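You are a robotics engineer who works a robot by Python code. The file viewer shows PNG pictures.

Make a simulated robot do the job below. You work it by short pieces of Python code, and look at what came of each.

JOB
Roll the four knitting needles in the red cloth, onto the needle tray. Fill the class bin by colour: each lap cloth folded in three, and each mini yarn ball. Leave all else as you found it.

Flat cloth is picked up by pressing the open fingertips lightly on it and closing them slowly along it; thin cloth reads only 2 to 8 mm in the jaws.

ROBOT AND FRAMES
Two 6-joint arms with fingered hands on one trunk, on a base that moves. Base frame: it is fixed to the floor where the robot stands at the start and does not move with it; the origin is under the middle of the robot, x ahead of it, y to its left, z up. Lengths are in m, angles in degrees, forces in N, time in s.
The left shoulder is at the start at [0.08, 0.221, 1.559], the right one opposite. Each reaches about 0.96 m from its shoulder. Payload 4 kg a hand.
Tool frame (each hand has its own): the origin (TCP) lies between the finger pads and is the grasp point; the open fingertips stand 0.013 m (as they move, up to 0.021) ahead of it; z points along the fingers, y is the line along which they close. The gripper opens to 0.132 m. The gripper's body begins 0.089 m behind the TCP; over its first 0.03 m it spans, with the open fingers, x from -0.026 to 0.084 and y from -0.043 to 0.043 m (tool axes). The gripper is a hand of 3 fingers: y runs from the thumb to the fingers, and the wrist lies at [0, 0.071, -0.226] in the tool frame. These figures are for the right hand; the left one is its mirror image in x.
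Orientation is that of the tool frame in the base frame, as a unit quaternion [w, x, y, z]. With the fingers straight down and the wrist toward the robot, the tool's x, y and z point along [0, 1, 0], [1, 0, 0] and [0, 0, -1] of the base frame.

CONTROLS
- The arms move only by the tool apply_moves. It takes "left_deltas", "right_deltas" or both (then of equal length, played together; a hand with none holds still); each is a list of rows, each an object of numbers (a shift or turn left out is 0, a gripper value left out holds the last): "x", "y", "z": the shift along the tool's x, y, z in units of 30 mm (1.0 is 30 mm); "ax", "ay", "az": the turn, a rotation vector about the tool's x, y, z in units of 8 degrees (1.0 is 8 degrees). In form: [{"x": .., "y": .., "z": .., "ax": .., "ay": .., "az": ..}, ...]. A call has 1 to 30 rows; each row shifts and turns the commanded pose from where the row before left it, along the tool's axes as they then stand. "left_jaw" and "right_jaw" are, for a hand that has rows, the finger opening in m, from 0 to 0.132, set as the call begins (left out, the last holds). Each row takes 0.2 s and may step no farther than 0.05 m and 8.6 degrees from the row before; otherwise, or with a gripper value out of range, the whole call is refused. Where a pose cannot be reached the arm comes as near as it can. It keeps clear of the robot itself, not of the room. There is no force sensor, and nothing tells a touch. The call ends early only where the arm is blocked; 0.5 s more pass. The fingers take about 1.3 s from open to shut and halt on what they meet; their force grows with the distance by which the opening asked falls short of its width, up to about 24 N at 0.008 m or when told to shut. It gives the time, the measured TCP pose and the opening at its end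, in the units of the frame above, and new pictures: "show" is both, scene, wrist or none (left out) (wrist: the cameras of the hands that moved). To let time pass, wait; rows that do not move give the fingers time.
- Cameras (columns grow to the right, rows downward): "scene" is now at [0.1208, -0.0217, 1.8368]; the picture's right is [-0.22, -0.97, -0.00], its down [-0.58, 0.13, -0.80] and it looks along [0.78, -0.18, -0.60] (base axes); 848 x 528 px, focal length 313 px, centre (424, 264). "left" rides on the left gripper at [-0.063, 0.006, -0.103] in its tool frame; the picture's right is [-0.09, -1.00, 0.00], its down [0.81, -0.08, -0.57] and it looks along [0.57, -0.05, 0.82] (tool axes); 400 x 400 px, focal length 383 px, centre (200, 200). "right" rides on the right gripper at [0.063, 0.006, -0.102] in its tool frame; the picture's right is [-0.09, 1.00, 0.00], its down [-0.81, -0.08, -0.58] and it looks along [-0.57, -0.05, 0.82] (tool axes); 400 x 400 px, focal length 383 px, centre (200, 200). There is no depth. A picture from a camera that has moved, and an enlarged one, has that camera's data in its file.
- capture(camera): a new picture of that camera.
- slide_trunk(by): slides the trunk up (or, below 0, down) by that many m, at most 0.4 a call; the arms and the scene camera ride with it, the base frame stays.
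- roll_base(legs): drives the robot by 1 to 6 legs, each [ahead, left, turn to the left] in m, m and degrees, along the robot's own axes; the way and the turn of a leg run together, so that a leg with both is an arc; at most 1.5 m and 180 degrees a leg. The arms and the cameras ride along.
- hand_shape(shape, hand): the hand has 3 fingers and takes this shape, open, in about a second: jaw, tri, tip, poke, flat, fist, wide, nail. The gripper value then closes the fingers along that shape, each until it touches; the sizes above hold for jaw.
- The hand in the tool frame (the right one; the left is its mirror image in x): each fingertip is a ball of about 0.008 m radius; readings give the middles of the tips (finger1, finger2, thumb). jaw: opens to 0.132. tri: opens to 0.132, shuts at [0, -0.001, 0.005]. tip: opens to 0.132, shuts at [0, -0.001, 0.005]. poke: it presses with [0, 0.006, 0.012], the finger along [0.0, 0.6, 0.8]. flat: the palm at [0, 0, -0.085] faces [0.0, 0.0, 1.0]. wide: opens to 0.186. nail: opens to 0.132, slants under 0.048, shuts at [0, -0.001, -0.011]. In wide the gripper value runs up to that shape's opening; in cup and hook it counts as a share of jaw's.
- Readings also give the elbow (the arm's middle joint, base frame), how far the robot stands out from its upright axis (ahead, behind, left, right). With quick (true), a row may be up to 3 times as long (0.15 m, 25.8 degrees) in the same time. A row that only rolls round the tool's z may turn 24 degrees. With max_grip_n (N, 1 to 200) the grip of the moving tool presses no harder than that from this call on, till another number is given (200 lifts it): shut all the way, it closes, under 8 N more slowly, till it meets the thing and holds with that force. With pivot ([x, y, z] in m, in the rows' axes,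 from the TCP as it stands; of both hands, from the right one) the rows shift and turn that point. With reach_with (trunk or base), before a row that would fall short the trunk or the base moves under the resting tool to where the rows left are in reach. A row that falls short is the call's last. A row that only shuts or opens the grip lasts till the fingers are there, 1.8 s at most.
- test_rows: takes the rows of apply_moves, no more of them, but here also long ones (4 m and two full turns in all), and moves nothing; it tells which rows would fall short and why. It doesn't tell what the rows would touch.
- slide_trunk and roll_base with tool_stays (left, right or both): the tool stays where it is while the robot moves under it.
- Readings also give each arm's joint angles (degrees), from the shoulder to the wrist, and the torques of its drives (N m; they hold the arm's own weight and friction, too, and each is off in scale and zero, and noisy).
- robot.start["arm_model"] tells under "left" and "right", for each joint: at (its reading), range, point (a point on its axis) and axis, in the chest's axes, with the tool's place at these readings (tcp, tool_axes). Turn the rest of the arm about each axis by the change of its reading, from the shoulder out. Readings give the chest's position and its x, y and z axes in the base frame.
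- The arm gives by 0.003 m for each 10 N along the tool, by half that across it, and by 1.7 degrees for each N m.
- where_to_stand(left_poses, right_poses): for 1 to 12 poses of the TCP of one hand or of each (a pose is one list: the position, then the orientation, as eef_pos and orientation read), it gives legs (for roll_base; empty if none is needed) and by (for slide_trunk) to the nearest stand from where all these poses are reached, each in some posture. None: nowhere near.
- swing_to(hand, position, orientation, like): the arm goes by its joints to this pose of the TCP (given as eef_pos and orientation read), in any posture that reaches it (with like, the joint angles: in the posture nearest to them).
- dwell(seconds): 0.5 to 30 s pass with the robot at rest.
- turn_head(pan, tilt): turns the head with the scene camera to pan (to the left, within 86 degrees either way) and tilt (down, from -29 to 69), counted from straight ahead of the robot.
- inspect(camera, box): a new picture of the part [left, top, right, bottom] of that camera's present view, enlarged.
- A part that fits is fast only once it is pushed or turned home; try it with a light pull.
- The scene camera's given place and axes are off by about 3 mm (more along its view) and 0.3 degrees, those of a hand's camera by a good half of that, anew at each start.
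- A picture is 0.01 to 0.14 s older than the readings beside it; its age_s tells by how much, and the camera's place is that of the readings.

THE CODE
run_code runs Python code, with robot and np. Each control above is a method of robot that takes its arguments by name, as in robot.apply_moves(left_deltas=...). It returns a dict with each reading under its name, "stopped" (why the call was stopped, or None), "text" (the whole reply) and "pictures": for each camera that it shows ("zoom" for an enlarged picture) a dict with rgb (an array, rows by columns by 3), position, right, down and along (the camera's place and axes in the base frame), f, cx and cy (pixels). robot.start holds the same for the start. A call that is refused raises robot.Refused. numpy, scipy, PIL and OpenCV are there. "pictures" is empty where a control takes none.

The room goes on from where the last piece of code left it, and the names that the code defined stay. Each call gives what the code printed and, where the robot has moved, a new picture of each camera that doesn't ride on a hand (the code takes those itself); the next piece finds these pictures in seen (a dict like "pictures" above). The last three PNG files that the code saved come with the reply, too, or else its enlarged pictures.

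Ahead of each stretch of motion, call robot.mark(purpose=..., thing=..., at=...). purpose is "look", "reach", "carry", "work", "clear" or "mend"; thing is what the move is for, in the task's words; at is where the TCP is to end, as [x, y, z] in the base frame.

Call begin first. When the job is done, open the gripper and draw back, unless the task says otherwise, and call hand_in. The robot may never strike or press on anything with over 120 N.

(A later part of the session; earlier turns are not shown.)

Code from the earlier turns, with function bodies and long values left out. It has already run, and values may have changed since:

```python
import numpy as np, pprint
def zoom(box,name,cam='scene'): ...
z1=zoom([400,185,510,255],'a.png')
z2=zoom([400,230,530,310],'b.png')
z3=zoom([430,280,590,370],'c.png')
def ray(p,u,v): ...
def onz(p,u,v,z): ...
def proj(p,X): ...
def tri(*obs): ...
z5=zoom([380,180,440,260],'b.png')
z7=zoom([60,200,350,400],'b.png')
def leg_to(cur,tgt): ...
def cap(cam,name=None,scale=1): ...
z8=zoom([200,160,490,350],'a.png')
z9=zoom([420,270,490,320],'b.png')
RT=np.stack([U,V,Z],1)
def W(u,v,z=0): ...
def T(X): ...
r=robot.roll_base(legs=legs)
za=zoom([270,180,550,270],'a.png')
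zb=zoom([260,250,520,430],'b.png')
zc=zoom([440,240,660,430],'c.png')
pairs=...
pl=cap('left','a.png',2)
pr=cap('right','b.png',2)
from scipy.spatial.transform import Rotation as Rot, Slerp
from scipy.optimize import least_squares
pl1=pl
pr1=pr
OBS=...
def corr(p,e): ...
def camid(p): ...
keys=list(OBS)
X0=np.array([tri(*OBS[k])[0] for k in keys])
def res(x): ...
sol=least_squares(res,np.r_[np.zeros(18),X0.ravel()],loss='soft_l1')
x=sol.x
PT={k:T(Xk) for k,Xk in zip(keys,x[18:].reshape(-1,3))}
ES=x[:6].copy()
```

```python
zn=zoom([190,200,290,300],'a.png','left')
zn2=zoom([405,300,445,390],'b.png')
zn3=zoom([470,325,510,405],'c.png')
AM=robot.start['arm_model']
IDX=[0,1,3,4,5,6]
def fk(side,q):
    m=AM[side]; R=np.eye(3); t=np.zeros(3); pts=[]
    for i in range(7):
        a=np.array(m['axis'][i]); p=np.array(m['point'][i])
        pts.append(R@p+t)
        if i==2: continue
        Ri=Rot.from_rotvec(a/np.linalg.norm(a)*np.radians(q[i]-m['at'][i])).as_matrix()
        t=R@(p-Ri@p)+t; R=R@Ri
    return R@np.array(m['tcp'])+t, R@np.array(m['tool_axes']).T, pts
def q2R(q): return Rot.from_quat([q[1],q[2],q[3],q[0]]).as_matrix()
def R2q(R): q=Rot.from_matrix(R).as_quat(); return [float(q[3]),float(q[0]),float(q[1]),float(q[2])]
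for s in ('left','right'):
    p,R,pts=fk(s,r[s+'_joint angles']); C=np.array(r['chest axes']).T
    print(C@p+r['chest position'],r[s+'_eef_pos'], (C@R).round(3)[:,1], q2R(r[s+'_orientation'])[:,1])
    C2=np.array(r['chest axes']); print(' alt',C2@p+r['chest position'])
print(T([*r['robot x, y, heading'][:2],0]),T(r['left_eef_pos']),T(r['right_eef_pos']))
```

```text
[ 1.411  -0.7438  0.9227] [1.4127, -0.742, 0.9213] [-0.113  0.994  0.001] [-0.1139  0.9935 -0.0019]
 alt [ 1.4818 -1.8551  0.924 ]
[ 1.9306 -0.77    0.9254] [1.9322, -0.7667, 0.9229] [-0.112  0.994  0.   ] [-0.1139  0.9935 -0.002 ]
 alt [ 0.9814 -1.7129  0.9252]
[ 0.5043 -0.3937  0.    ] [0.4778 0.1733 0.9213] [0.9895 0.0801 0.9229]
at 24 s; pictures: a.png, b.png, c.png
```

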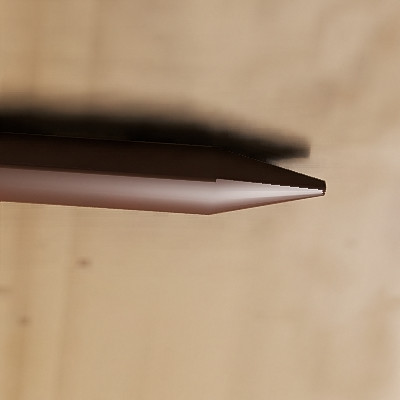

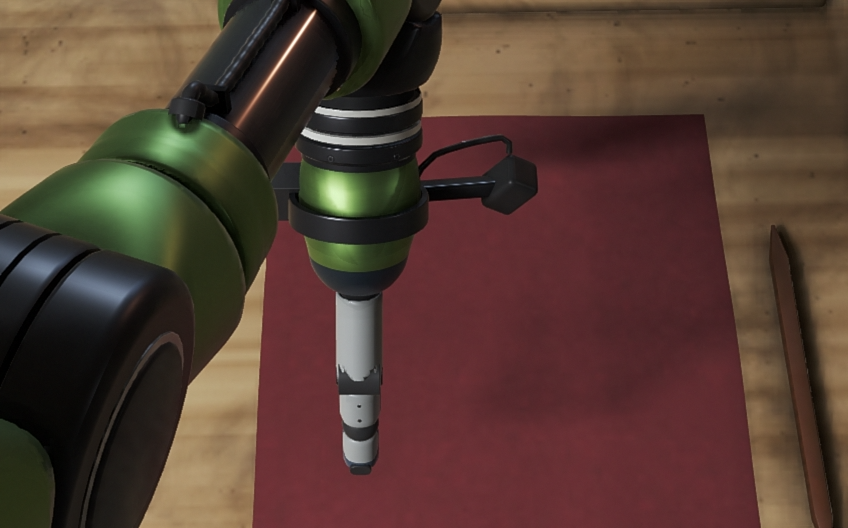

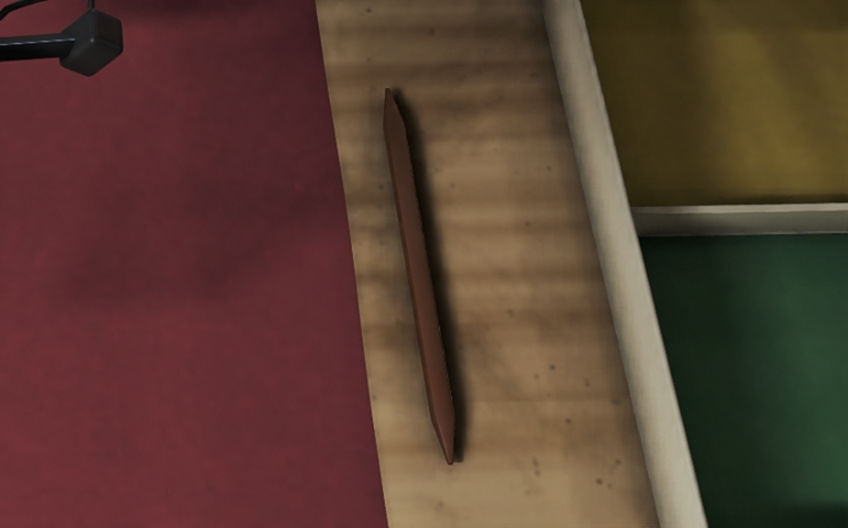

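```python
src=r'''
R0=np.array([[-1,0,0],[0,1,0],[0,0,-1.]]).T
def ori(yaw=0,fwd=0,lean=0):
    # table-frame orientation: yaw about vertical, fwd = fingers point toward the finger side, lean about tool y
    return Rot.from_euler('z',yaw,degrees=True).as_matrix()@R0@Rot.from_euler('x',-fwd,degrees=True).as_matrix()@Rot.from_euler('y',lean,degrees=True).as_matrix()
def P(u,v,z,yaw=0,fwd=0,lean=0): return (np.array([u,v,z],float),ori(yaw,fwd,lean))
def toW(p): return (W(*p[0]),RT@p[1])
def meas(side,rr=None):
    rr=rr or ST['r']; return (T(rr[side+'_eef_pos']),RT.T@q2R(rr[side+'_orientation']))
def chestT(rr=None):
    rr=rr or ST['r']; return (T(rr['chest position']),RT.T@np.array(rr['chest axes']).T)
def chest_at(u,v,z,hd=0):
    return (np.array([u,v+0.005,z]),Rot.from_euler('z',90+hd,degrees=True).as_matrix())
def ik(side,pose,ch,q0):
    pt=ch[1].T@(pose[0]-ch[0]); Rt=ch[1].T@pose[1]; q=np.array(q0,float)
    m=AM[side]
    for it in range(60):
        R=np.eye(3); t=np.zeros(3); ax=[]; pp=[]
        for i in IDX:
            a=np.array(m['axis'][i]); a=a/np.linalg.norm(a); p=np.array(m['point'][i])
            ax.append(R@a); pp.append(R@p+t)
            Ri=Rot.from_rotvec(a*np.radians(q[i]-m['at'][i])).as_matrix()
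            t=R@(p-Ri@p)+t; R=R@Ri
        p=R@np.array(m['tcp'])+t; Rr=R@np.array(m['tool_axes']).T
        e=np.r_[pt-p,0.2*Rot.from_matrix(Rt@Rr.T).as_rotvec()]
        if np.linalg.norm(e)<2e-4: break
        J=np.array([np.r_[np.cross(a,p-b),0.2*a] for a,b in zip(ax,pp)]).T
        dq=np.linalg.solve(J.T@J+1e-5*np.eye(6),J.T@e); dq*=min(1,0.3/np.abs(dq).max())
        q[IDX]+=np.degrees(dq)
    rg=np.array(m['range']); mar=np.minimum(q-rg[:,0],rg[:,1]-q)[IDX].min()
    return q,float(np.linalg.norm(e)),float(mar)
def ang(Ra,Rb): return np.degrees(np.linalg.norm(Rot.from_matrix(Ra.T@Rb).as_rotvec()))
def dense(wps,blend=0.04,n=40):
    # polyline through poses with rounded corners; returns dense list of poses and waypoint parameter
    K=len(wps)-1; Ps=np.array([w[0] for w in wps]); sl=Slerp(np.arange(K+1),Rot.from_matrix([w[1] for w in wps]))
    L=np.linalg.norm(np.diff(Ps,axis=0),axis=1)
    s=np.linspace(0,K,K*n+1); X=np.stack([np.interp(s,np.arange(K+1),Ps[:,j]) for j in range(3)],1)
    for k in range(1,K):
        a=min(0.5,blend/max(L[k-1],1e-6)); b=min(0.5,blend/max(L[k],1e-6))
        if blend<=0: continue
        A=Ps[k]+a*(Ps[k-1]-Ps[k]); B=Ps[k]+b*(Ps[k+1]-Ps[k])
        idx=np.where((s>=k-a)&(s<=k+b))[0]
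        for i in idx:
            t=0.5*(s[i]-(k-a))/a if s[i]<=k else 0.5+0.5*(s[i]-k)/b
            X[i]=(1-t)**2*A+2*t*(1-t)*Ps[k]+t*t*B
    return s,X,sl(s)
def plan(paths,v=0.04,w=7.5,blend=0.04,ease=True):
    # paths: side -> waypoints (first = start); hands are synchronised at the waypoints; v may be a list per segment
    K=len(next(iter(paths.values())))-1
    D={k:dense(p,blend) for k,p in paths.items()}; s=next(iter(D.values()))[0]
    vs=np.array(v if np.ndim(v) else [v]*K,float); vv=vs[np.minimum(((s[1:]+s[:-1])/2).astype(int),K-1)]
    c=np.zeros(len(s)-1)
    for k,(s_,X,Rs) in D.items():
        c=np.maximum(c,np.linalg.norm(np.diff(X,axis=0),axis=1)/vv)
        c=np.maximum(c,np.degrees((Rs[:-1].inv()*Rs[1:]).magnitude())/w)
    C=np.r_[0,np.cumsum(c+1e-9)]; tot=C[-1]
    if ease and tot>2:
        N=int(np.ceil(tot+1)); wts=np.ones(N); wts[0]=wts[-1]=0.5
    else:
        N=max(1,int(np.ceil(tot-1e-6))); wts=np.ones(N)
    tt=np.cumsum(wts)/wts.sum()*tot; ss=np.interp(tt,C,s); out={}
    for k,(s_,X,Rs) in D.items():
        sl=Slerp(s_,Rs); out[k]=[(np.array([np.interp(a,s_,X[:,j]) for j in range(3)]),sl(min(a,s_[-1])).as_matrix()) for a in ss]
    return out
def rows(start,poses):
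    out=[]; p,R=start
    for q,S in poses:
        d=R.T@(q-p)/0.03; a=np.degrees(Rot.from_matrix(R.T@S).as_rotvec())/8
        out.append(dict(x=float(d[0]),y=float(d[1]),z=float(d[2]),ax=float(a[0]),ay=float(a[1]),az=float(a[2]))); p,R=q,S
    return out
def check(side,poses,ch=None,q0=None,verbose=True):
    ch=ch or chestT(); q=np.array(ST['r'][side+'_joint angles'] if q0 is None else q0,float); worst=999; we=0; jump=0; el=999
    for p in poses:
        q2,e,m=ik(side,p,ch,q); jump=max(jump,np.abs(q2-q).max()); q=q2; we=max(we,e); el=min(el,q[3])
        if m<worst: worst=m; wq=q.copy()
    if verbose: print(f'  {side}: n={len(poses)} margin {worst:.0f} at {wq.round(0)} err {we:.4f} jump {jump:.0f} end {q.round(0)}')
    return q,worst,we
def report(sides=('left','right')):
    rr=ST['r']
    if rr['stopped']: print('STOPPED:',rr['stopped'])
    for s in sides:
        m=meas(s); c=CMD[s]
        print(f"{s}: t={rr['t']} at {m[0]} off {(m[0]-c[0])*1000} mm {ang(m[1],c[1]):.1f} deg gap {rr[s+'_finger_gap']} tips {rr[s+'_fingertips']}")
def sync(sides=('left','right')):
    for s in sides: CMD[s]=meas(s)
def go(left=None,right=None,lj=None,rj=None,v=0.04,w=7.5,blend=0.04,dry=False,hold=0,ease=True,quiet=False,force=False,**kw):
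    paths={s:[CMD[s]]+list(p) for s,p in (('left',left),('right',right)) if p is not None}
    pl_=plan(paths,v,w,blend,ease); ok=True
    for s in pl_:
        pl_[s]+= [pl_[s][-1]]*hold
        q,m,e=check(s,pl_[s],verbose=(dry or not quiet))
        if m<0.5 or e>0.002: ok=False
    if dry: return pl_
    if not ok and not force: raise RuntimeError('path not reachable')
    return play(pl_,lj,rj,quiet=quiet,**kw)
def play(pl_,lj=None,rj=None,quiet=False,**kw):
    N=len(next(iter(pl_.values()))); nch=int(np.ceil(N/30)); sz=int(np.ceil(N/nch))
    for i in range(0,N,sz):
        a=dict(kw)
        for s in pl_: a[s+'_deltas']=rows(CMD[s],pl_[s][i:i+sz])
        if lj is not None: a['left_jaw']=lj
        if rj is not None: a['right_jaw']=rj
        rr=robot.apply_moves(**a); ST['r']=rr
        for s in pl_: CMD[s]=pl_[s][i:i+sz][-1]
        if rr['stopped']:
            report(list(pl_)); sync(list(pl_)); raise RuntimeError(rr['stopped'])
    if not quiet: report(list(pl_))
    return rr
def jaw(lj=None,rj=None,n=1,**kw):
    pl_={}
    if lj is not None: pl_['left']=[CMD['left']]*n
    if rj is not None: pl_['right']=[CMD['right']]*n
    return play(pl_,lj,rj,**kw)
def mark(purpose,thing,p): robot.mark(purpose=purpose,thing=thing,at=[float(a) for a in W(*(p[0] if isinstance(p,tuple) else p))])
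def cT(p,cam='scene'):
    q=corr(p,EC[cam]); o=dict(q); o['position']=T(q['position'])
    for k in ('right','down','along'): o[k]=RT.T@q[k]
    return o
def shot(cam,name=None,scale=1): return cT(cap(cam,name,scale),cam)
def zm(box,name,cam='scene'): return cT(zoom(box,name,cam),cam)
def zat(lo,hi,name,z=0.8):
    s=cT(cap('scene')); c=np.array([proj(s,[a,b,h]) for a in (lo[0],hi[0]) for b in (lo[1],hi[1]) for h in np.atleast_1d(z)])
    box=[max(0,c[:,0].min()),max(0,c[:,1].min()),min(848,c[:,0].max()),min(528,c[:,1].max())]
    return zm([int(a) for a in box],name)
'''
open('helpers.py','w').write(src); exec(src)
ST={'r':r}; CMD={}; sync(); EC=dict(scene=ES,left=np.zeros(6),right=np.zeros(6))
print(CMD['left'],chestT())
qL=r['left_joint angles']; qR=r['right_joint angles']
for bu,bv,bz in [(0.5,-0.27,1.38),(0.5,-0.25,1.33),(0.5,-0.22,1.38)]:
    ch=chest_at(bu,bv,bz); print('stand',bu,bv,bz)
    for nm,s,p in [('n1+',"left",P(.09,.283,.81,90)),('n1-',"left",P(.09,.283,.81,-90)),('n2+',"left",P(.2175,.364,.81,90)),('n2-',"left",P(.2175,.364,.81,-90)),('n3+',"left",P(.352,.21,.81,90)),('n3-',"left",P(.352,.21,.81,-90)),
        ('n4-','right',P(.7286,.18,.81,-90)),('n4+','right',P(.7286,.18,.81,90)),('plL','left',P(.555,.11,.81)),('plR','right',P(.555,.11,.81)),('edgeL','left',P(.45,.04,.81)),('farL','left',P(.45,.36,.81)),('tray','right',P(.59,.53,.83,0,25))]:
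        q,e,m=ik(s,p,ch,qL if s=='left' else qR); print('  ',nm,q.round(0),round(e,3),round(m))
```

```text
(array([0.4778, 0.1733, 0.9213]), array([[-0.9998,  0.0185, -0.0021],
       [ 0.0185,  0.9998, -0.0018],
       [ 0.0021, -0.0019, -1.    ]])) (array([ 0.5   , -0.3872,  1.559 ]), array([[ 0.0194, -0.9998,  0.    ],
       [ 0.9998,  0.0194,  0.0025],
       [-0.0025,  0.    ,  1.    ]]))
stand 0.5 -0.27 1.38
   n1+ [  29.   25.    0.   67.   37. -110.   69.] 0.0 5
   n1- [  14.   16.    0.   81.  -39.  -87. -105.] 0.0 28
   n2+ [ 13.  31.   0.  58.  39. -98.  79.] 0.0 17
   n2- [ -1.  28.   0.  63. -40. -91. -90.] 0.0 24
   n3+ [ -1.   3.   0.  98.  40. -98.  98.] 0.0 17
   n3- [ -20.    7.    0.   93.  -40. -111.  -81.] 0.0 4
   n4- [  12.   -1.    0.  102.   41. -107.   88.] 0.0 8
   n4+ [  -9.   -1.    0.  102.  -41. -105.  -90.] 0.0 10
   plL [ -37.   12.    0.   86.   30. -128.   49.] 0.0 -13
   plR [ -24.    4.    0.   97.   22. -136.   35.] 0.0 -21
   edgeL [ -30.   -5.    0.  107.   27. -135.   43.] 0.0 -20
   farL [ -16.   62.    0.   -2.   10. -100.   14.] 0.01 -4
   tray [-11.  56.   0.  20.   3. -90.  10.] 0.049 18
stand 0.5 -0.25 1.33
   n1+ [  30.   22.    0.   80.   39. -119.   75.] 0.0 -4
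   n1- [  15.   14.    0.   92.  -39.  -93. -111.] 0.0 22
   n2+ [  14.   27.    0.   72.   40. -106.   86.] 0.0 9
   n2- [ -1.  25.   0.  77. -41. -99. -97.] 0.0 16
   n3+ [  -1.    1.    0.  109.   42. -105.  103.] 0.0 10
   n3- [ -21.    5.    0.  104.  -43. -118.  -87.] 0.0 -3
   n4- [  13.   -2.    0.  112.   43. -113.   94.] 0.0 2
   n4+ [ -10.   -3.    0.  113.  -43. -112.  -96.] 0.0 3
   plL [ -38.   11.    0.   96.   35. -135.   57.] 0.0 -20
   plR [ -25.    2.    0.  107.   28. -144.   42.] 0.0 -29
   edgeL [ -32.   -7.    0.  117.   32. -141.   52.] 0.0 -26
   farL [ -16.   43.    0.   45.   13. -127.   20.] 0.0 -12
   tray [-11.  70.   0.  -3.   3. -82.  10.] 0.01 -5
stand 0.5 -0.22 1.38
   n1+ [  31.   18.    0.   79.   37. -115.   69.] 0.0 0
   n1- [  16.    9.    0.   91.  -38.  -88. -108.] 0.0 27
   n2+ [  15.   22.    0.   72.   40. -103.   82.] 0.0 12
   n2- [ -1.  19.   0.  76. -40. -95. -93.] 0.0 20
   n3+ [ -1.  -5.   0. 106.  40. -99.  98.] 0.0 16
   n3- [ -23.   -0.    0.  102.  -40. -113.  -80.] 0.0 2
   n4- [  14.   -8.    0.  109.   41. -108.   87.] 0.0 7
   n4+ [ -11.   -9.    0.  110.  -41. -106.  -89.] 0.0 9
   plL [ -41.    6.    0.   94.   32. -128.   55.] 0.0 -13
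   plR [ -27.   -3.    0.  105.   25. -136.   40.] 0.0 -21
   edgeL [ -35.  -12.    0.  113.   30. -132.   49.] 0.0 -17
   farL [ -17.   38.    0.   47.   13. -123.   20.] 0.0 -8
   tray [-11.  51.   0.  26.   3. -92.  11.] 0.003 23
at 24 s; pictures: none, as the robot has not moved
```

```python
def ikpath(s,wps,ch,q0):
    pl_=plan({s:wps})[s]; q=q0
    for p in pl_: q,e,m=ik(s,p,ch,q)
    return q,e,m
for bu,bv,bz in [(0.555,-0.25,1.38),(0.555,-0.22,1.42),(0.555,-0.28,1.36)]:
    ch=chest_at(bu,bv,bz); print('stand',bu,bv,bz)
    qa=ik('left',P(.2175,.364,.81,-90),ch,qL)[0]; qb=ik('right',P(.7286,.18,.81,90),ch,qR)[0]
    for nm,s,p in [('n1-',"left",P(.09,.283,.81,-90)),('n2-',"left",P(.2175,.364,.81,-90)),('n3-',"left",P(.352,.21,.81,-90)),('n3-hi',"left",P(.352,.21,.87,-90)),
        ('n4+','right',P(.7286,.18,.81,90)),('plL','left',P(.555,.11,.81,-179)),('plR','right',P(.555,.11,.81,179)),('edgeL','left',P(.46,.04,.81,-179)),('farL','left',P(.46,.40,.81,-179)),('hiL','left',P(.46,.2,1.0,-179)),('tray','right',P(.59,.53,.83,179)),('trayL','left',P(.53,.53,.83,-179))]:
        q,e,m=ikpath(s,[P(.2175,.364,.81,-90) if s=='left' else P(.7286,.18,.81,90),p],ch,qa if s=='left' else qb); print('  ',nm,q.round(0),round(e,3),round(m))
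res_=robot.where_to_stand(left_poses=[list(W(.53,.53,.83))+R2q(RT@ori(180)),list(W(.09,.283,.81))+R2q(RT@ori(-90)),list(W(.46,.04,.81))+R2q(RT@ori(180))],right_poses=[list(W(.7286,.18,.81))+R2q(RT@ori(90)),list(W(.65,.04,.81))+R2q(RT@ori(180)),list(W(.65,.53,.83))+R2q(RT@ori(180))])
print(res_)
```

```text
stand 0.555 -0.25 1.38
   n1- [  21.   16.    0.   81.  -37.  -82. -111.] 0.0 33
   n2- [  5.  25.   0.  68. -40. -89. -96.] 0.0 26
   n3- [ -13.    1.    0.  100.  -41. -107.  -87.] 0.0 8
   n3-hi [ -13.    3.    0.  108.  -43. -114.  -94.] 0.0 1
   n4+ [ -18.   -2.    0.  103.  -41. -111.  -83.] 0.0 4
   plL [ -47.  -11.    0.  113.  -30.  -74. -131.] 0.0 34
   plR [ -47.  -12.    0.  113.  -29.  -74. -131.] 0.0 34
   edgeL [ -43.  -30.    0.  126.  -29.  -68. -132.] 0.0 21
   farL [ -14.   21.    0.   74.  -12.  -56. -161.] 0.0 11
   hiL [ -23.    3.    0.  132.  -16.  -98. -163.] 0.0 9
   tray [ -16.   54.    0.   19.  -17.  -36. -153.] 0.015 17
   trayL [ -18.   62.    0.    3.  -22.  -29. -146.] 0.017 1
stand 0.555 -0.22 1.42
   n1- [  22.   12.    0.   80.  -38.  -78. -109.] 0.0 37
   n2- [  5.  20.   0.  69. -40. -86. -93.] 0.0 29
   n3- [ -14.   -3.    0.   98.  -40. -103.  -82.] 0.0 12
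   n3-hi [ -14.   -3.    0.  108.  -42. -111.  -89.] 0.0 4
   n4+ [ -20.   -6.    0.  101.  -39. -107.  -78.] 0.0 8
   plL [ -51.  -15.    0.  109.  -33.  -71. -123.] 0.0 38
   plR [ -51.  -15.    0.  109.  -32.  -70. -123.] 0.0 38
   edgeL [ -50.  -33.    0.  121.  -33.  -65. -121.] 0.0 26
   farL [ -15.   17.    0.   74.  -13.  -52. -159.] 0.0 13
   hiL [ -26.   -5.    0.  133.  -17.  -91. -159.] 0.0 13
   tray [ -17.   47.    0.   27.  -18.  -37. -151.] 0.006 21
   trayL [ -18.   56.    0.    9.  -25.  -28. -143.] 0.014 7
stand 0.555 -0.28 1.36
   n1- [  20.   21.    0.   78.  -38.  -84. -111.] 0.0 31
   n2- [  5.  30.   0.  63. -40. -89. -95.] 0.0 26
   n3- [ -12.    6.    0.   97.  -41. -108.  -90.] 0.0 7
   n3-hi [ -12.    8.    0.  105.  -44. -116.  -97.] 0.0 -1
   n4+ [ -17.    3.    0.  101.  -41. -112.  -86.] 0.0 3
   plL [ -43.   -8.    0.  113.  -27.  -76. -136.] 0.0 34
   plR [ -43.   -8.    0.  113.  -27.  -75. -136.] 0.0 34
   edgeL [ -37.  -26.    0.  127.  -25.  -70. -140.] 0.0 20
   farL [ -14.   26.    0.   69.  -11.  -57. -162.] 0.0 10
   hiL [ -21.    9.    0.  129.  -14. -100. -165.] 0.0 7
   tray [ -16.   62.    0.    9.  -16.  -33. -154.] 0.034 7
   trayL [ -17.   55.    0.   23.  -14.  -40. -156.] 0.034 16
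{'stopped': None, 'text': 'legs: [[0.3, 0.0, 0.0]]\nby: -0.2', 'legs': [[0.3, 0.0, 0.0]], 'by': -0.2, 'pictures': {}}
at 24 s; pictures: scene
```

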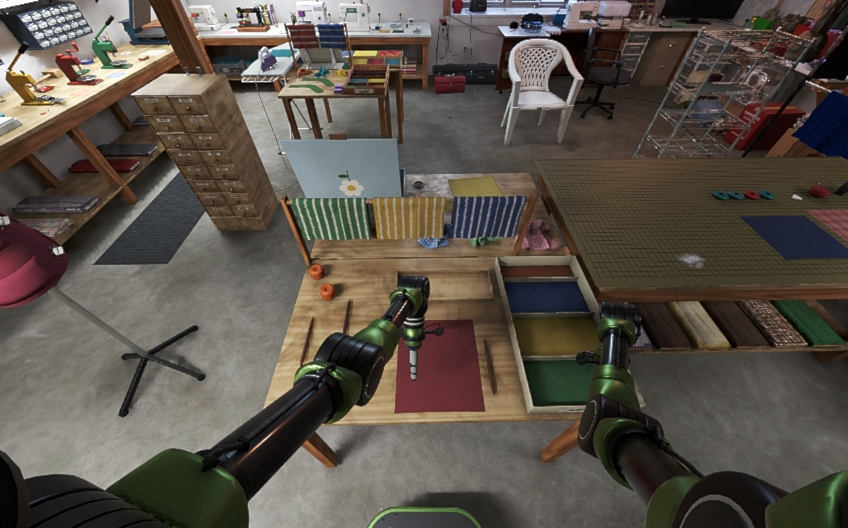

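```python
def base_to(u,v,hd=0,**kw):
    st=W(u,v); l=leg_to(ST['r']['robot x, y, heading'],(st[0],st[1],97.6+hd))
    rr=robot.roll_base(legs=[l],**kw); ST['r']=rr; sync()
    print('base',rr['stopped'],T([*rr['robot x, y, heading'][:2],0]),rr['robot x, y, heading'][2]-97.6,rr['stands out']); return rr
def trunk(by,**kw):
    rr=robot.slide_trunk(by=by,**kw); ST['r']=rr; sync(); print('trunk',rr['stopped'],chestT()[0]); return rr
mark('reach','knitting needles',P(0.7286,0.18,0.88))
base_to(0.555,-0.22)
print(CMD['left'][0],CMD['right'][0])
go(left=[P(0.2175,0.364,0.965,-90)],right=[P(0.7286,0.181,0.965,90)],dry=True);
```

```text
base None [ 0.553  -0.2196  0.    ] 0.20000000000000284 [0.702, 0.29, 0.309, 0.536]
[0.518  0.3488 0.9191] [1.0317 0.2649 0.9208]
  left: n=14 margin -1 at [ -12.   33.    0.   45.  -14. -116.  -21.] err 0.0000 jump 10 end [  5.  19.   0.  73. -40. -88. -95.]
  right: n=14 margin -2 at [  22.   17.    0.   70.  -27. -117.  -45.] err 0.0000 jump 7 end [ -20.   -7.    0.  105.  -40. -109.  -80.]
at 26 s; pictures: scene
```

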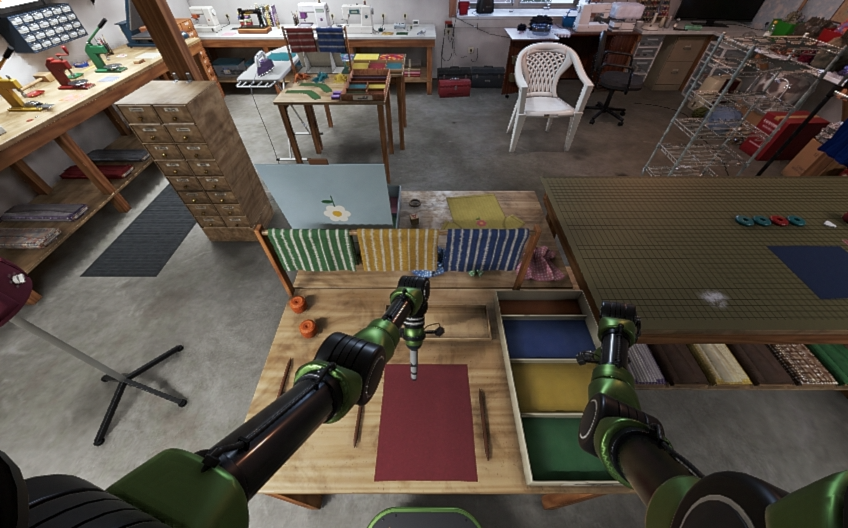

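```python
Lp=[P(0.37,0.357,0.945,-45,10),P(0.2175,0.364,0.955,-90)]; Rp=[P(0.88,0.222,0.945,45,10),P(0.7286,0.181,0.955,90)]
go(left=Lp,right=Rp,dry=True)
mark('reach','knitting needles',P(0.7286,0.181,0.875))
for h in ('left','right'): ST['r']=robot.hand_shape(shape='nail',hand=h)
print(ST['r']['right_fingertips'],ST['r']['right_finger_gap'])
go(left=Lp,right=Rp,lj=0.021,rj=0.021)
trunk(-0.08)
report()
wl=shot('left','a.png',2); wr=shot('right','b.png',2)
```

```text
left: n=14 margin -1 at [ -13.   30.    0.   52.   -6. -116.  -12.] err 0.0002 jump 10 end [  5.  19.   0.  71. -40. -87. -94.]
  right: n=14 margin -1 at [  26.   20.    0.   66.  -23. -116.  -41.] err 0.0000 jump 9 end [ -20.   -7.    0.  103.  -39. -107.  -78.]
[[0.0129, 0.0743, 0.0052], [-0.0121, 0.0742, 0.0043], [0.0002, -0.0754, 0.0039]] 0.1318
  left: n=14 margin -0 at [ -13.   30.    0.   50.   -6. -115.  -12.] err 0.0000 jump 12 end [  5.  20.   0.  70. -40. -87. -94.]
  right: n=14 margin -1 at [  25.   21.    0.   64.  -23. -116.  -40.] err 0.0000 jump 9 end [ -20.   -6.    0.  102.  -39. -107.  -79.]
Traceback (most recent call last):
  File "code20", line 7, in <module>
    go(left=Lp,right=Rp,lj=0.021,rj=0.021)
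    ~~^^^^^^^^^^^^^^^^^^^^^^^^^^^^^^^^^^^^
RuntimeError: path not reachable
at 28 s; pictures: scene
```

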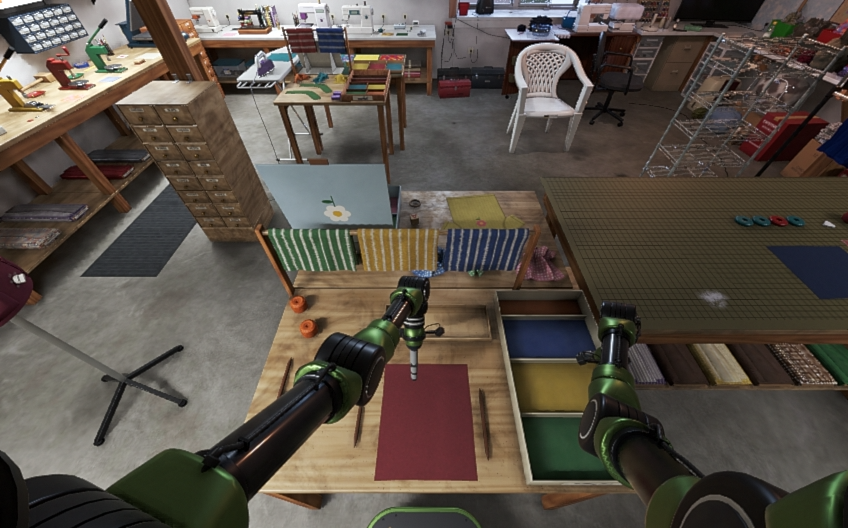

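```python
Lp=[P(0.42,0.354,0.935,-32,17),P(0.2175,0.364,0.955,-90)]; Rp=[P(0.93,0.235,0.935,32,17),P(0.7286,0.181,0.955,90)]
go(left=Lp,right=Rp,lj=0.021,rj=0.021)
trunk(-0.08)
report()
wl=shot('left','a.png',2); wr=shot('right','b.png',2)
```

```text
left: n=14 margin 2 at [ -15.   29.    0.   53.    0. -113.   -1.] err 0.0001 jump 14 end [  5.  20.   0.  70. -40. -87. -94.]
  right: n=14 margin 0 at [  28.   25.    0.   56.  -20. -115.  -35.] err 0.0000 jump 10 end [ -20.   -6.    0.  102.  -39. -107.  -79.]
Traceback (most recent call last):
  File "code21", line 3, in <module>
    go(left=Lp,right=Rp,lj=0.021,rj=0.021)
    ~~^^^^^^^^^^^^^^^^^^^^^^^^^^^^^^^^^^^^
RuntimeError: path not reachable
at 28 s; pictures: none, as the robot has not moved
```

```python
go(left=Lp,right=Rp,lj=0.021,rj=0.021,force=True)
trunk(-0.08)
report()
wl=shot('left','a.png',2); wr=shot('right','b.png',2)
```

```text
left: n=14 margin 2 at [ -15.   29.    0.   53.    0. -113.   -1.] err 0.0001 jump 14 end [  5.  20.   0.  70. -40. -87. -94.]
  right: n=14 margin 0 at [  28.   25.    0.   56.  -20. -115.  -35.] err 0.0000 jump 10 end [ -20.   -6.    0.  102.  -39. -107.  -79.]
left: t=31.8 at [0.2162 0.3609 0.9563] off [-1.2728 -3.1274  1.3   ] mm 0.1 deg gap 0.0212 tips [[-0.0122, 0.0179, -0.0105], [0.0122, 0.0179, -0.011], [0.0003, -0.02, -0.0119]]
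right: t=31.8 at [0.7279 0.1787 0.9557] off [-0.6718 -2.3034  0.7   ] mm 0.4 deg gap 0.0206 tips [[0.0115, 0.019, -0.0097], [-0.0122, 0.0187, -0.0094], [-0.0011, -0.0205, -0.0119]]
trunk None [ 0.552  -0.2149  1.4787]
left: t=33.4 at [0.2158 0.3598 0.8771] off [0. 0. 0.] mm 0.0 deg gap 0.0212 tips [[-0.0122, 0.0179, -0.0105], [0.0122, 0.0179, -0.011], [0.0003, -0.02, -0.0119]]
right: t=33.4 at [0.7278 0.1775 0.8766] off [0. 0. 0.] mm 0.0 deg gap 0.0206 tips [[0.0115, 0.019, -0.0097], [-0.0122, 0.0187, -0.0094], [-0.0011, -0.0205, -0.0119]]
at 33 s; pictures: scene, a.png, b.png
```

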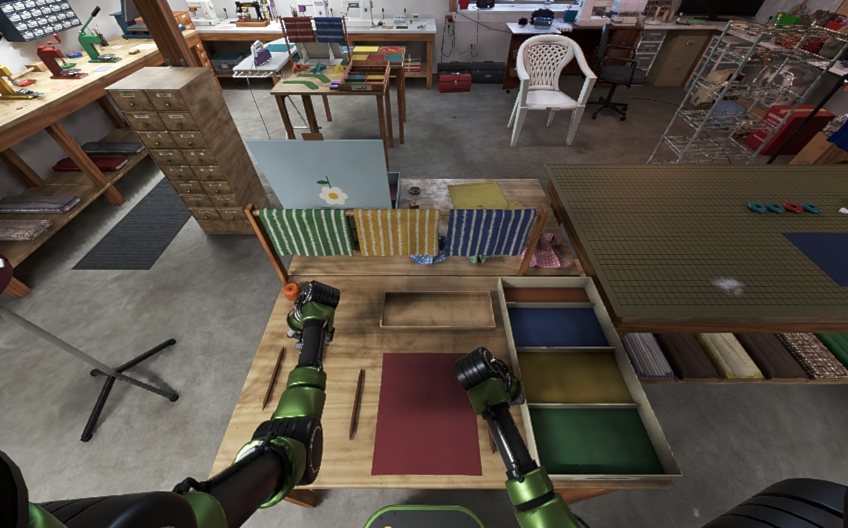

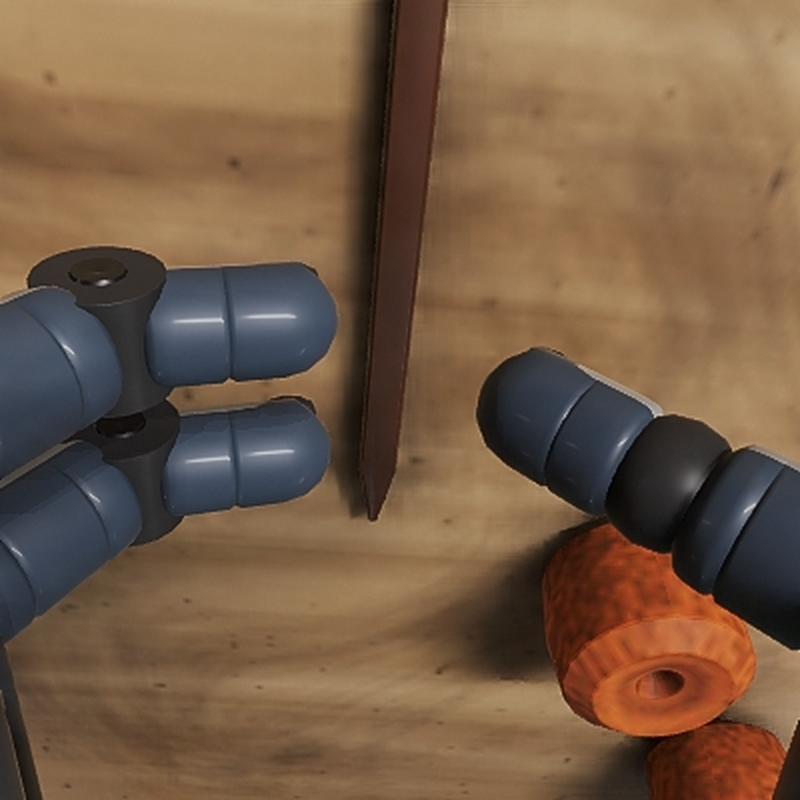

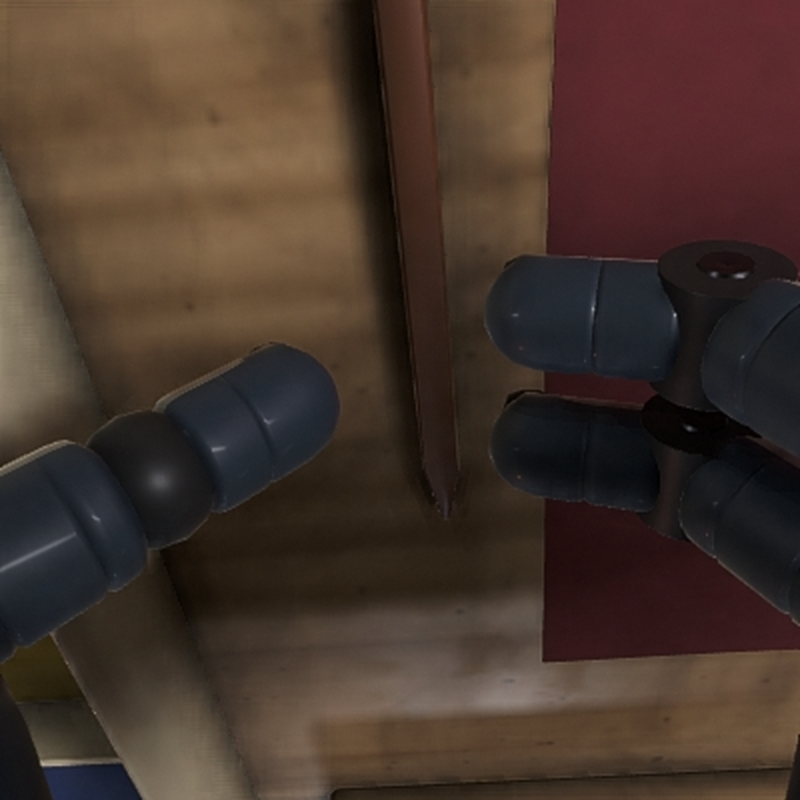

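```python
for nm,p,pts in (('L',wl,[(373,519),(379,472),(421,0)]),('R',wr,[(447,516),(440,465),(401,0),(542,662),(555,0)])):
    print(nm,[onz(p,a/2,b/2,0.8045) for a,b in pts])
zbT=cT(zb); z8T=cT(z8); z3T=cT(z3); z2T=cT(z2)
print(tri((wl,373/2,519/2),(zbT,306,143),(z3T,239,162)))
print(tri((wr,447/2,516/2),(zbT,702,259),(z8T,354,228),(z2T,410,91)))
print(tri((wr,542/2,662/2),(zbT,667,205),(z8T,321,267),(z2T,344,130)))
# widths of the needle in the hand pictures
print(onz(wl,394/2,0,0.809)-onz(wl,448/2,0,0.809), onz(wr,376/2,0,0.809)-onz(wr,427/2,0,0.809))
ze=zat((0.0,0.0),(0.8,0.66),'a.png')
zf=zat((0.8,0.0),(1.17,0.68),'b.png',z=[0.8,0.87])
zg=zat((0.0,0.62),(0.93,0.7),'c.png',z=[0.8,1.17])
```

```text
L [array([0.2153, 0.4655, 0.8045]), array([0.2149, 0.446 , 0.8045]), array([0.2166, 0.3191, 0.8045])]
R [array([0.7239, 0.2832, 0.8045]), array([0.7249, 0.2625, 0.8045]), array([0.7255, 0.1389, 0.8045]), array([0.6932, 0.3589, 0.8045]), array([0.6943, 0.1417, 0.8045])]
(array([0.2162, 0.4644, 0.8058]), [0.0009, 0.0008, 0.0013])
(array([0.7256, 0.2804, 0.8081]), [0.0018, 0.001, 0.0013, 0.0017])
(array([0.6938, 0.3631, 0.8014]), [0.0011, 0.0012, 0.0009, 0.0012])
[0.0107 0.001  0.    ] [ 0.0101 -0.0009  0.    ]
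at 33 s; pictures: a.png, b.png, c.png
```

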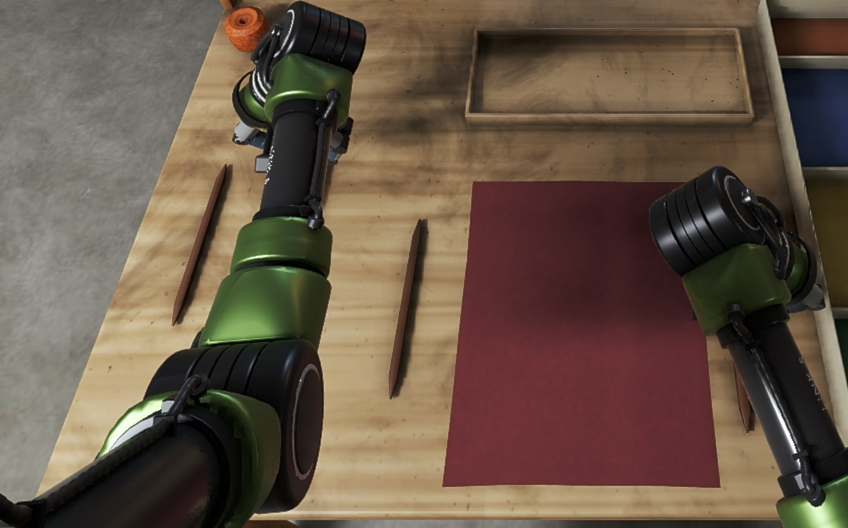

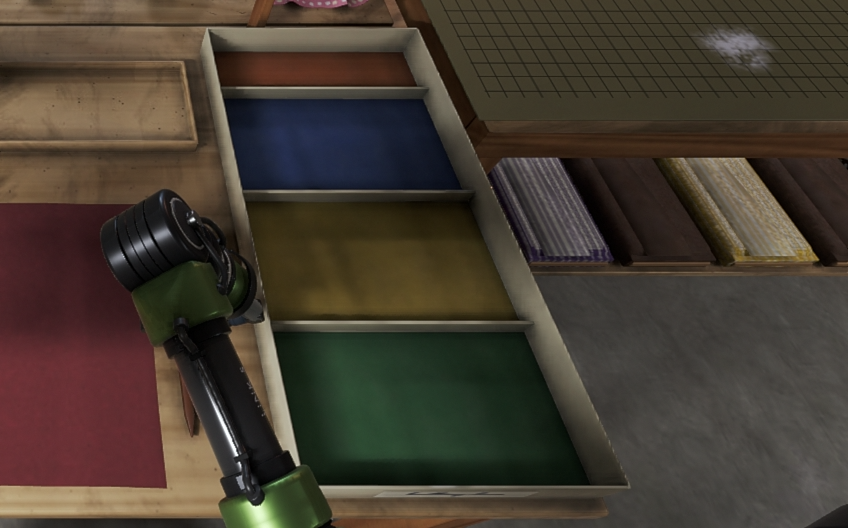

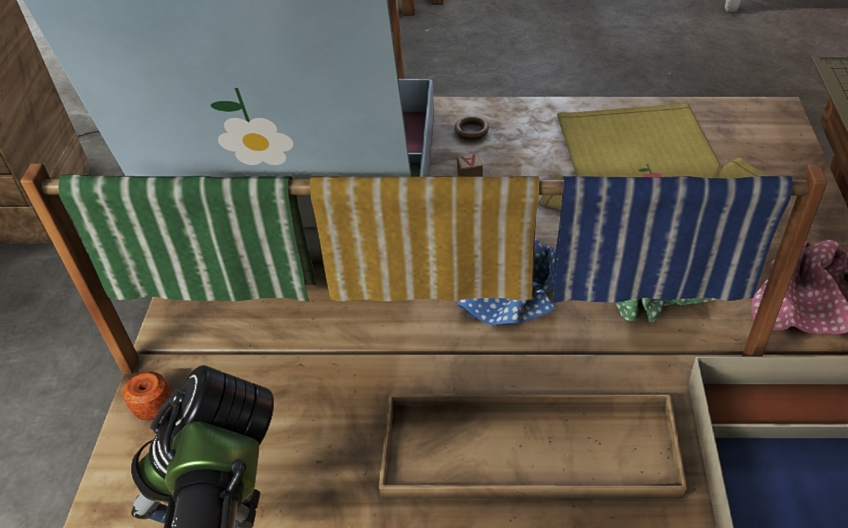

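```python
mark('reach','knitting needles',P(0.7258,0.1815,0.801))
go(left=[P(0.216,0.365,0.83,-90),P(0.216,0.365,0.801,-90)],right=[P(0.7256,0.1815,0.83,90.8),P(0.7256,0.1815,0.801,90.8)],v=[0.025,0.01],blend=0.01)
print(ST['r']['left_joint torques'],ST['r']['right_joint torques'])
wl=shot('left','a.png',2); wr=shot('right','b.png',2)
```

```text
left: n=6 margin 29 at [  5.  20.   0.  69. -40. -86. -93.] err 0.0001 jump 6 end [  5.  24.   0.  51. -41. -76. -84.]
  right: n=6 margin 9 at [ -20.   -7.    0.  101.  -39. -106.  -78.] err 0.0002 jump 4 end [-20.  -5.   0.  89. -38. -97. -71.]
left: t=35.1 at [0.2161 0.3652 0.8005] off [ 0.102   0.2275 -0.5   ] mm 0.1 deg gap 0.0212 tips [[-0.0122, 0.0179, -0.0105], [0.0122, 0.0179, -0.011], [0.0003, -0.02, -0.0119]]
right: t=35.1 at [0.7254 0.1823 0.801 ] off [-0.2222  0.7653  0.    ] mm 0.4 deg gap 0.0206 tips [[0.0115, 0.019, -0.0097], [-0.0122, 0.0187, -0.0094], [-0.0011, -0.0205, -0.0119]]
[3.29, 14.34, -0.01, 4.74, -0.59, 0.08, 0.2] [-0.79, 8.93, -0.84, 8.01, -0.72, -0.07, 0.01]
at 35 s; pictures: scene, a.png, b.png
```

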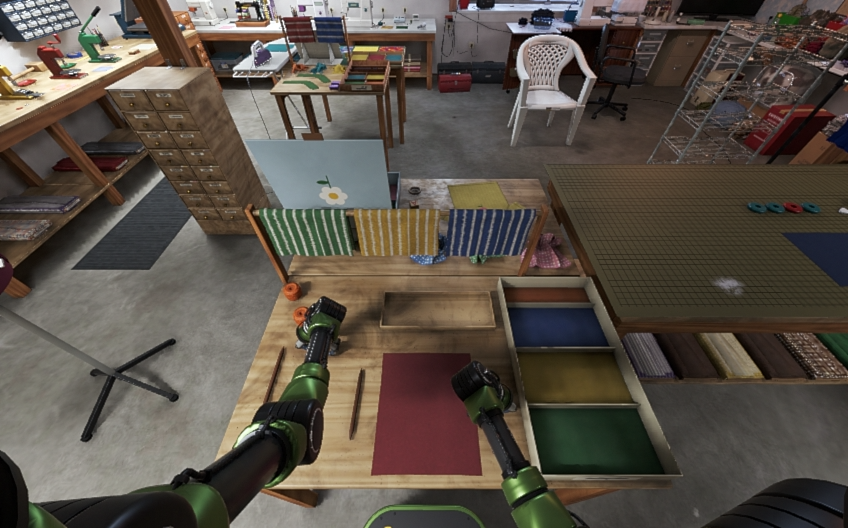

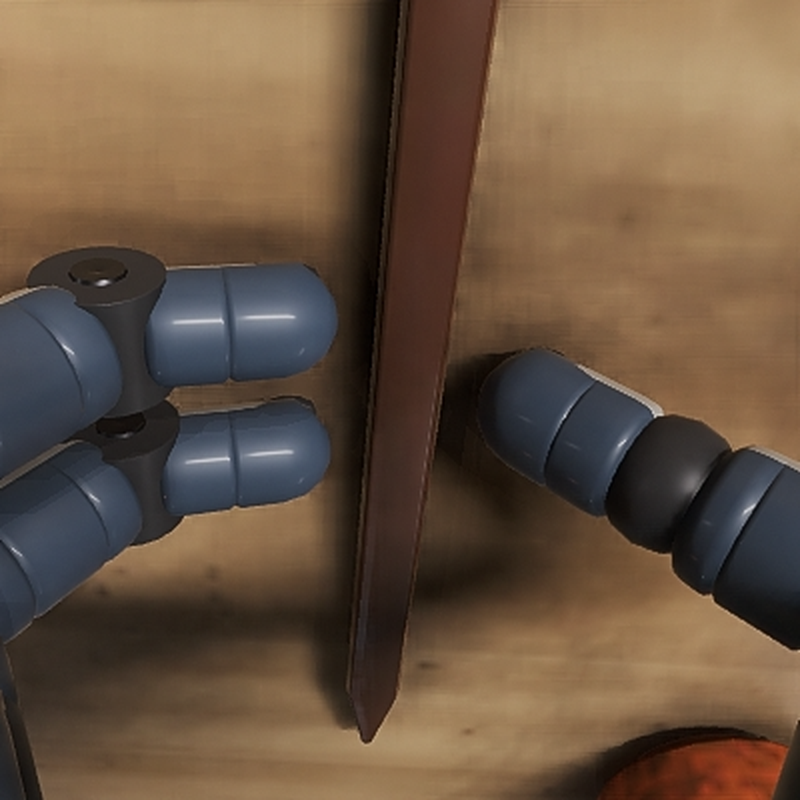

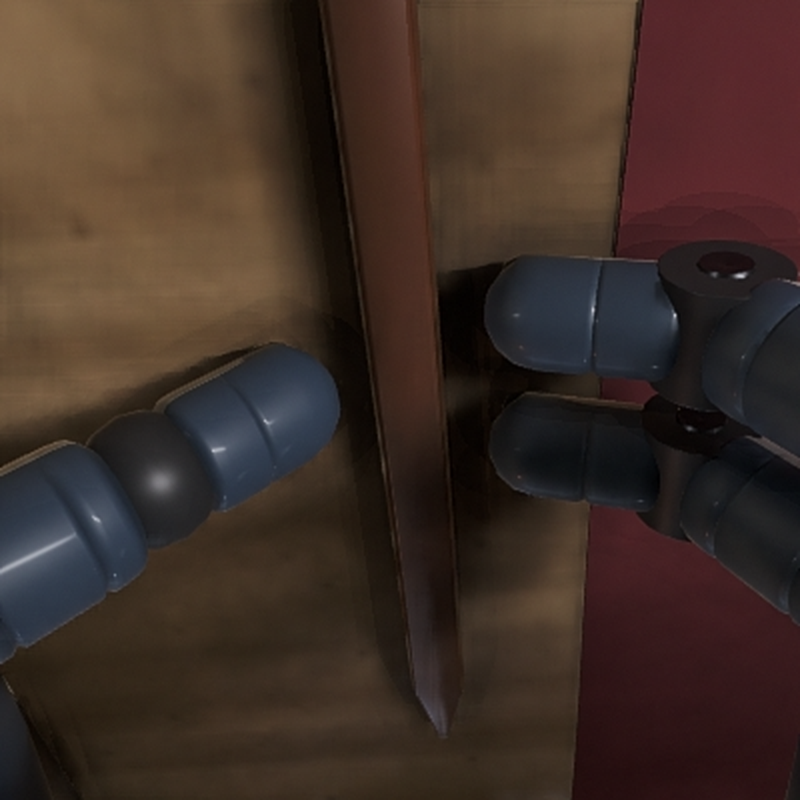

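```python
def shifted(p,d):
    q=dict(p); q['position']=p['position']+np.array(d); return q
hl=shifted(wl,np.array([0.2158,0.3598,0.8771])-meas('left')[0]); hr=shifted(wr,np.array([0.7278,0.1775,0.8766])-meas('right')[0])
print(tri((hl,373/2,519/2),(wl,367/2,741/2)))
print(tri((hr,447/2,516/2),(wr,443/2,736/2)))
for z in (0.806,0.809,0.812): print(z,onz(wl,400/2,0,z),onz(wl,497/2,0,z),onz(wr,322/2,0,z),onz(wr,417/2,0,z))
print(np.linalg.norm(onz(hl,394/2,0,0.809)-onz(hl,448/2,0,0.809)))
```

```text
(array([0.2147, 0.465 , 0.8064]), [0.0001, 0.0001])
(array([0.7228, 0.2839, 0.8075]), [0.0013, 0.0013])
0.806 [0.2214 0.316  0.806 ] [0.2105 0.315  0.806 ] [0.7306 0.1341 0.806 ] [0.7197 0.135  0.806 ]
0.809 [0.2215 0.3156 0.809 ] [0.2109 0.3146 0.809 ] [0.7303 0.1337 0.809 ] [0.7197 0.1346 0.809 ]
0.812 [0.2215 0.3152 0.812 ] [0.2112 0.3143 0.812 ] [0.73   0.1333 0.812 ] [0.7198 0.1342 0.812 ]
0.01076359745792775
at 35 s; pictures: none, as the robot has not moved
```

```python
go(left=[P(0.216,0.365,0.7975,-90)],right=[P(0.7252,0.1815,0.7975,90.8)],v=0.01)
print(ST['r']['left_joint torques'],ST['r']['right_joint torques'])
```

```text
left: n=1 margin 40 at [  5.  24.   0.  50. -42. -75. -83.] err 0.0001 jump 2 end [  5.  24.   0.  50. -42. -75. -83.]
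  right: n=1 margin 18 at [-20.  -5.   0.  88. -38. -97. -71.] err 0.0001 jump 1 end [-20.  -5.   0.  88. -38. -97. -71.]
left: t=35.8 at [0.2152 0.3656 0.7989] off [-0.7504  0.6439  1.4   ] mm 0.2 deg gap 0.0212 tips [[-0.0122, 0.0179, -0.0105], [0.0122, 0.0179, -0.011], [-0.0003, -0.0194, -0.0127]]
right: t=35.8 at [0.7248 0.1822 0.7977] off [-0.4302  0.7455  0.2   ] mm 0.5 deg gap 0.0208 tips [[0.0115, 0.019, -0.0097], [-0.0122, 0.0187, -0.0094], [0.0004, -0.0191, -0.0118]]
[2.53, 14.87, -0.27, 4.2, -0.46, 0.03, 0.16] [-0.9, 9.3, -0.71, 7.23, -0.34, -0.02, 0.0]
at 36 s; pictures: scene
```

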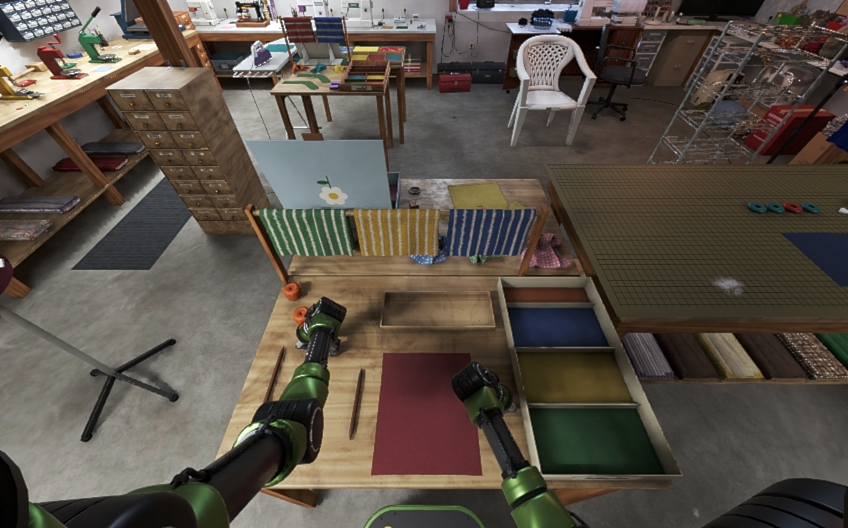

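```python
jaw(0.0,0.0,max_grip_n=5)
mark('carry','knitting needles',P(0.7252,0.1815,0.835))
go(left=[P(0.216,0.365,0.835,-90)],right=[P(0.7252,0.1815,0.835,90.8)],v=0.009)
wl=shot('left','a.png',2); wr=shot('right','b.png',2)
```

```text
left: t=37.1 at [0.2161 0.3645 0.7985] off [ 0.1085 -0.4796  1.    ] mm 0.1 deg gap 0.0091 tips [[-0.0119, 0.012, -0.0112], [0.0113, 0.0122, -0.0105], [-0.0001, -0.0123, -0.0125]]
right: t=37.1 at [0.7247 0.1824 0.7973] off [-0.5161  0.8578 -0.2   ] mm 0.5 deg gap 0.0076 tips [[0.0122, 0.0121, -0.0109], [-0.0124, 0.0116, -0.0108], [0.0005, -0.013, -0.0119]]
  left: n=6 margin 34 at [  5.  22.   0.  61. -41. -81. -89.] err 0.0002 jump 2 end [  5.  22.   0.  61. -41. -81. -89.]
  right: n=6 margin 13 at [ -20.   -6.    0.   95.  -38. -102.  -75.] err 0.0001 jump 2 end [ -20.   -6.    0.   95.  -38. -102.  -75.]
left: t=38.6 at [0.2172 0.3645 0.8341] off [ 1.2121 -0.526  -0.9   ] mm 0.1 deg gap 0.0091 tips [[-0.0119, 0.012, -0.0112], [0.0113, 0.0122, -0.0105], [-0.0001, -0.0123, -0.0125]]
right: t=38.6 at [0.7262 0.1823 0.8337] off [ 0.984   0.7586 -1.3   ] mm 0.4 deg gap 0.0074 tips [[0.0122, 0.0121, -0.0109], [-0.0124, 0.0116, -0.0108], [0.0005, -0.013, -0.0119]]
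at 39 s; pictures: scene, a.png, b.png
```

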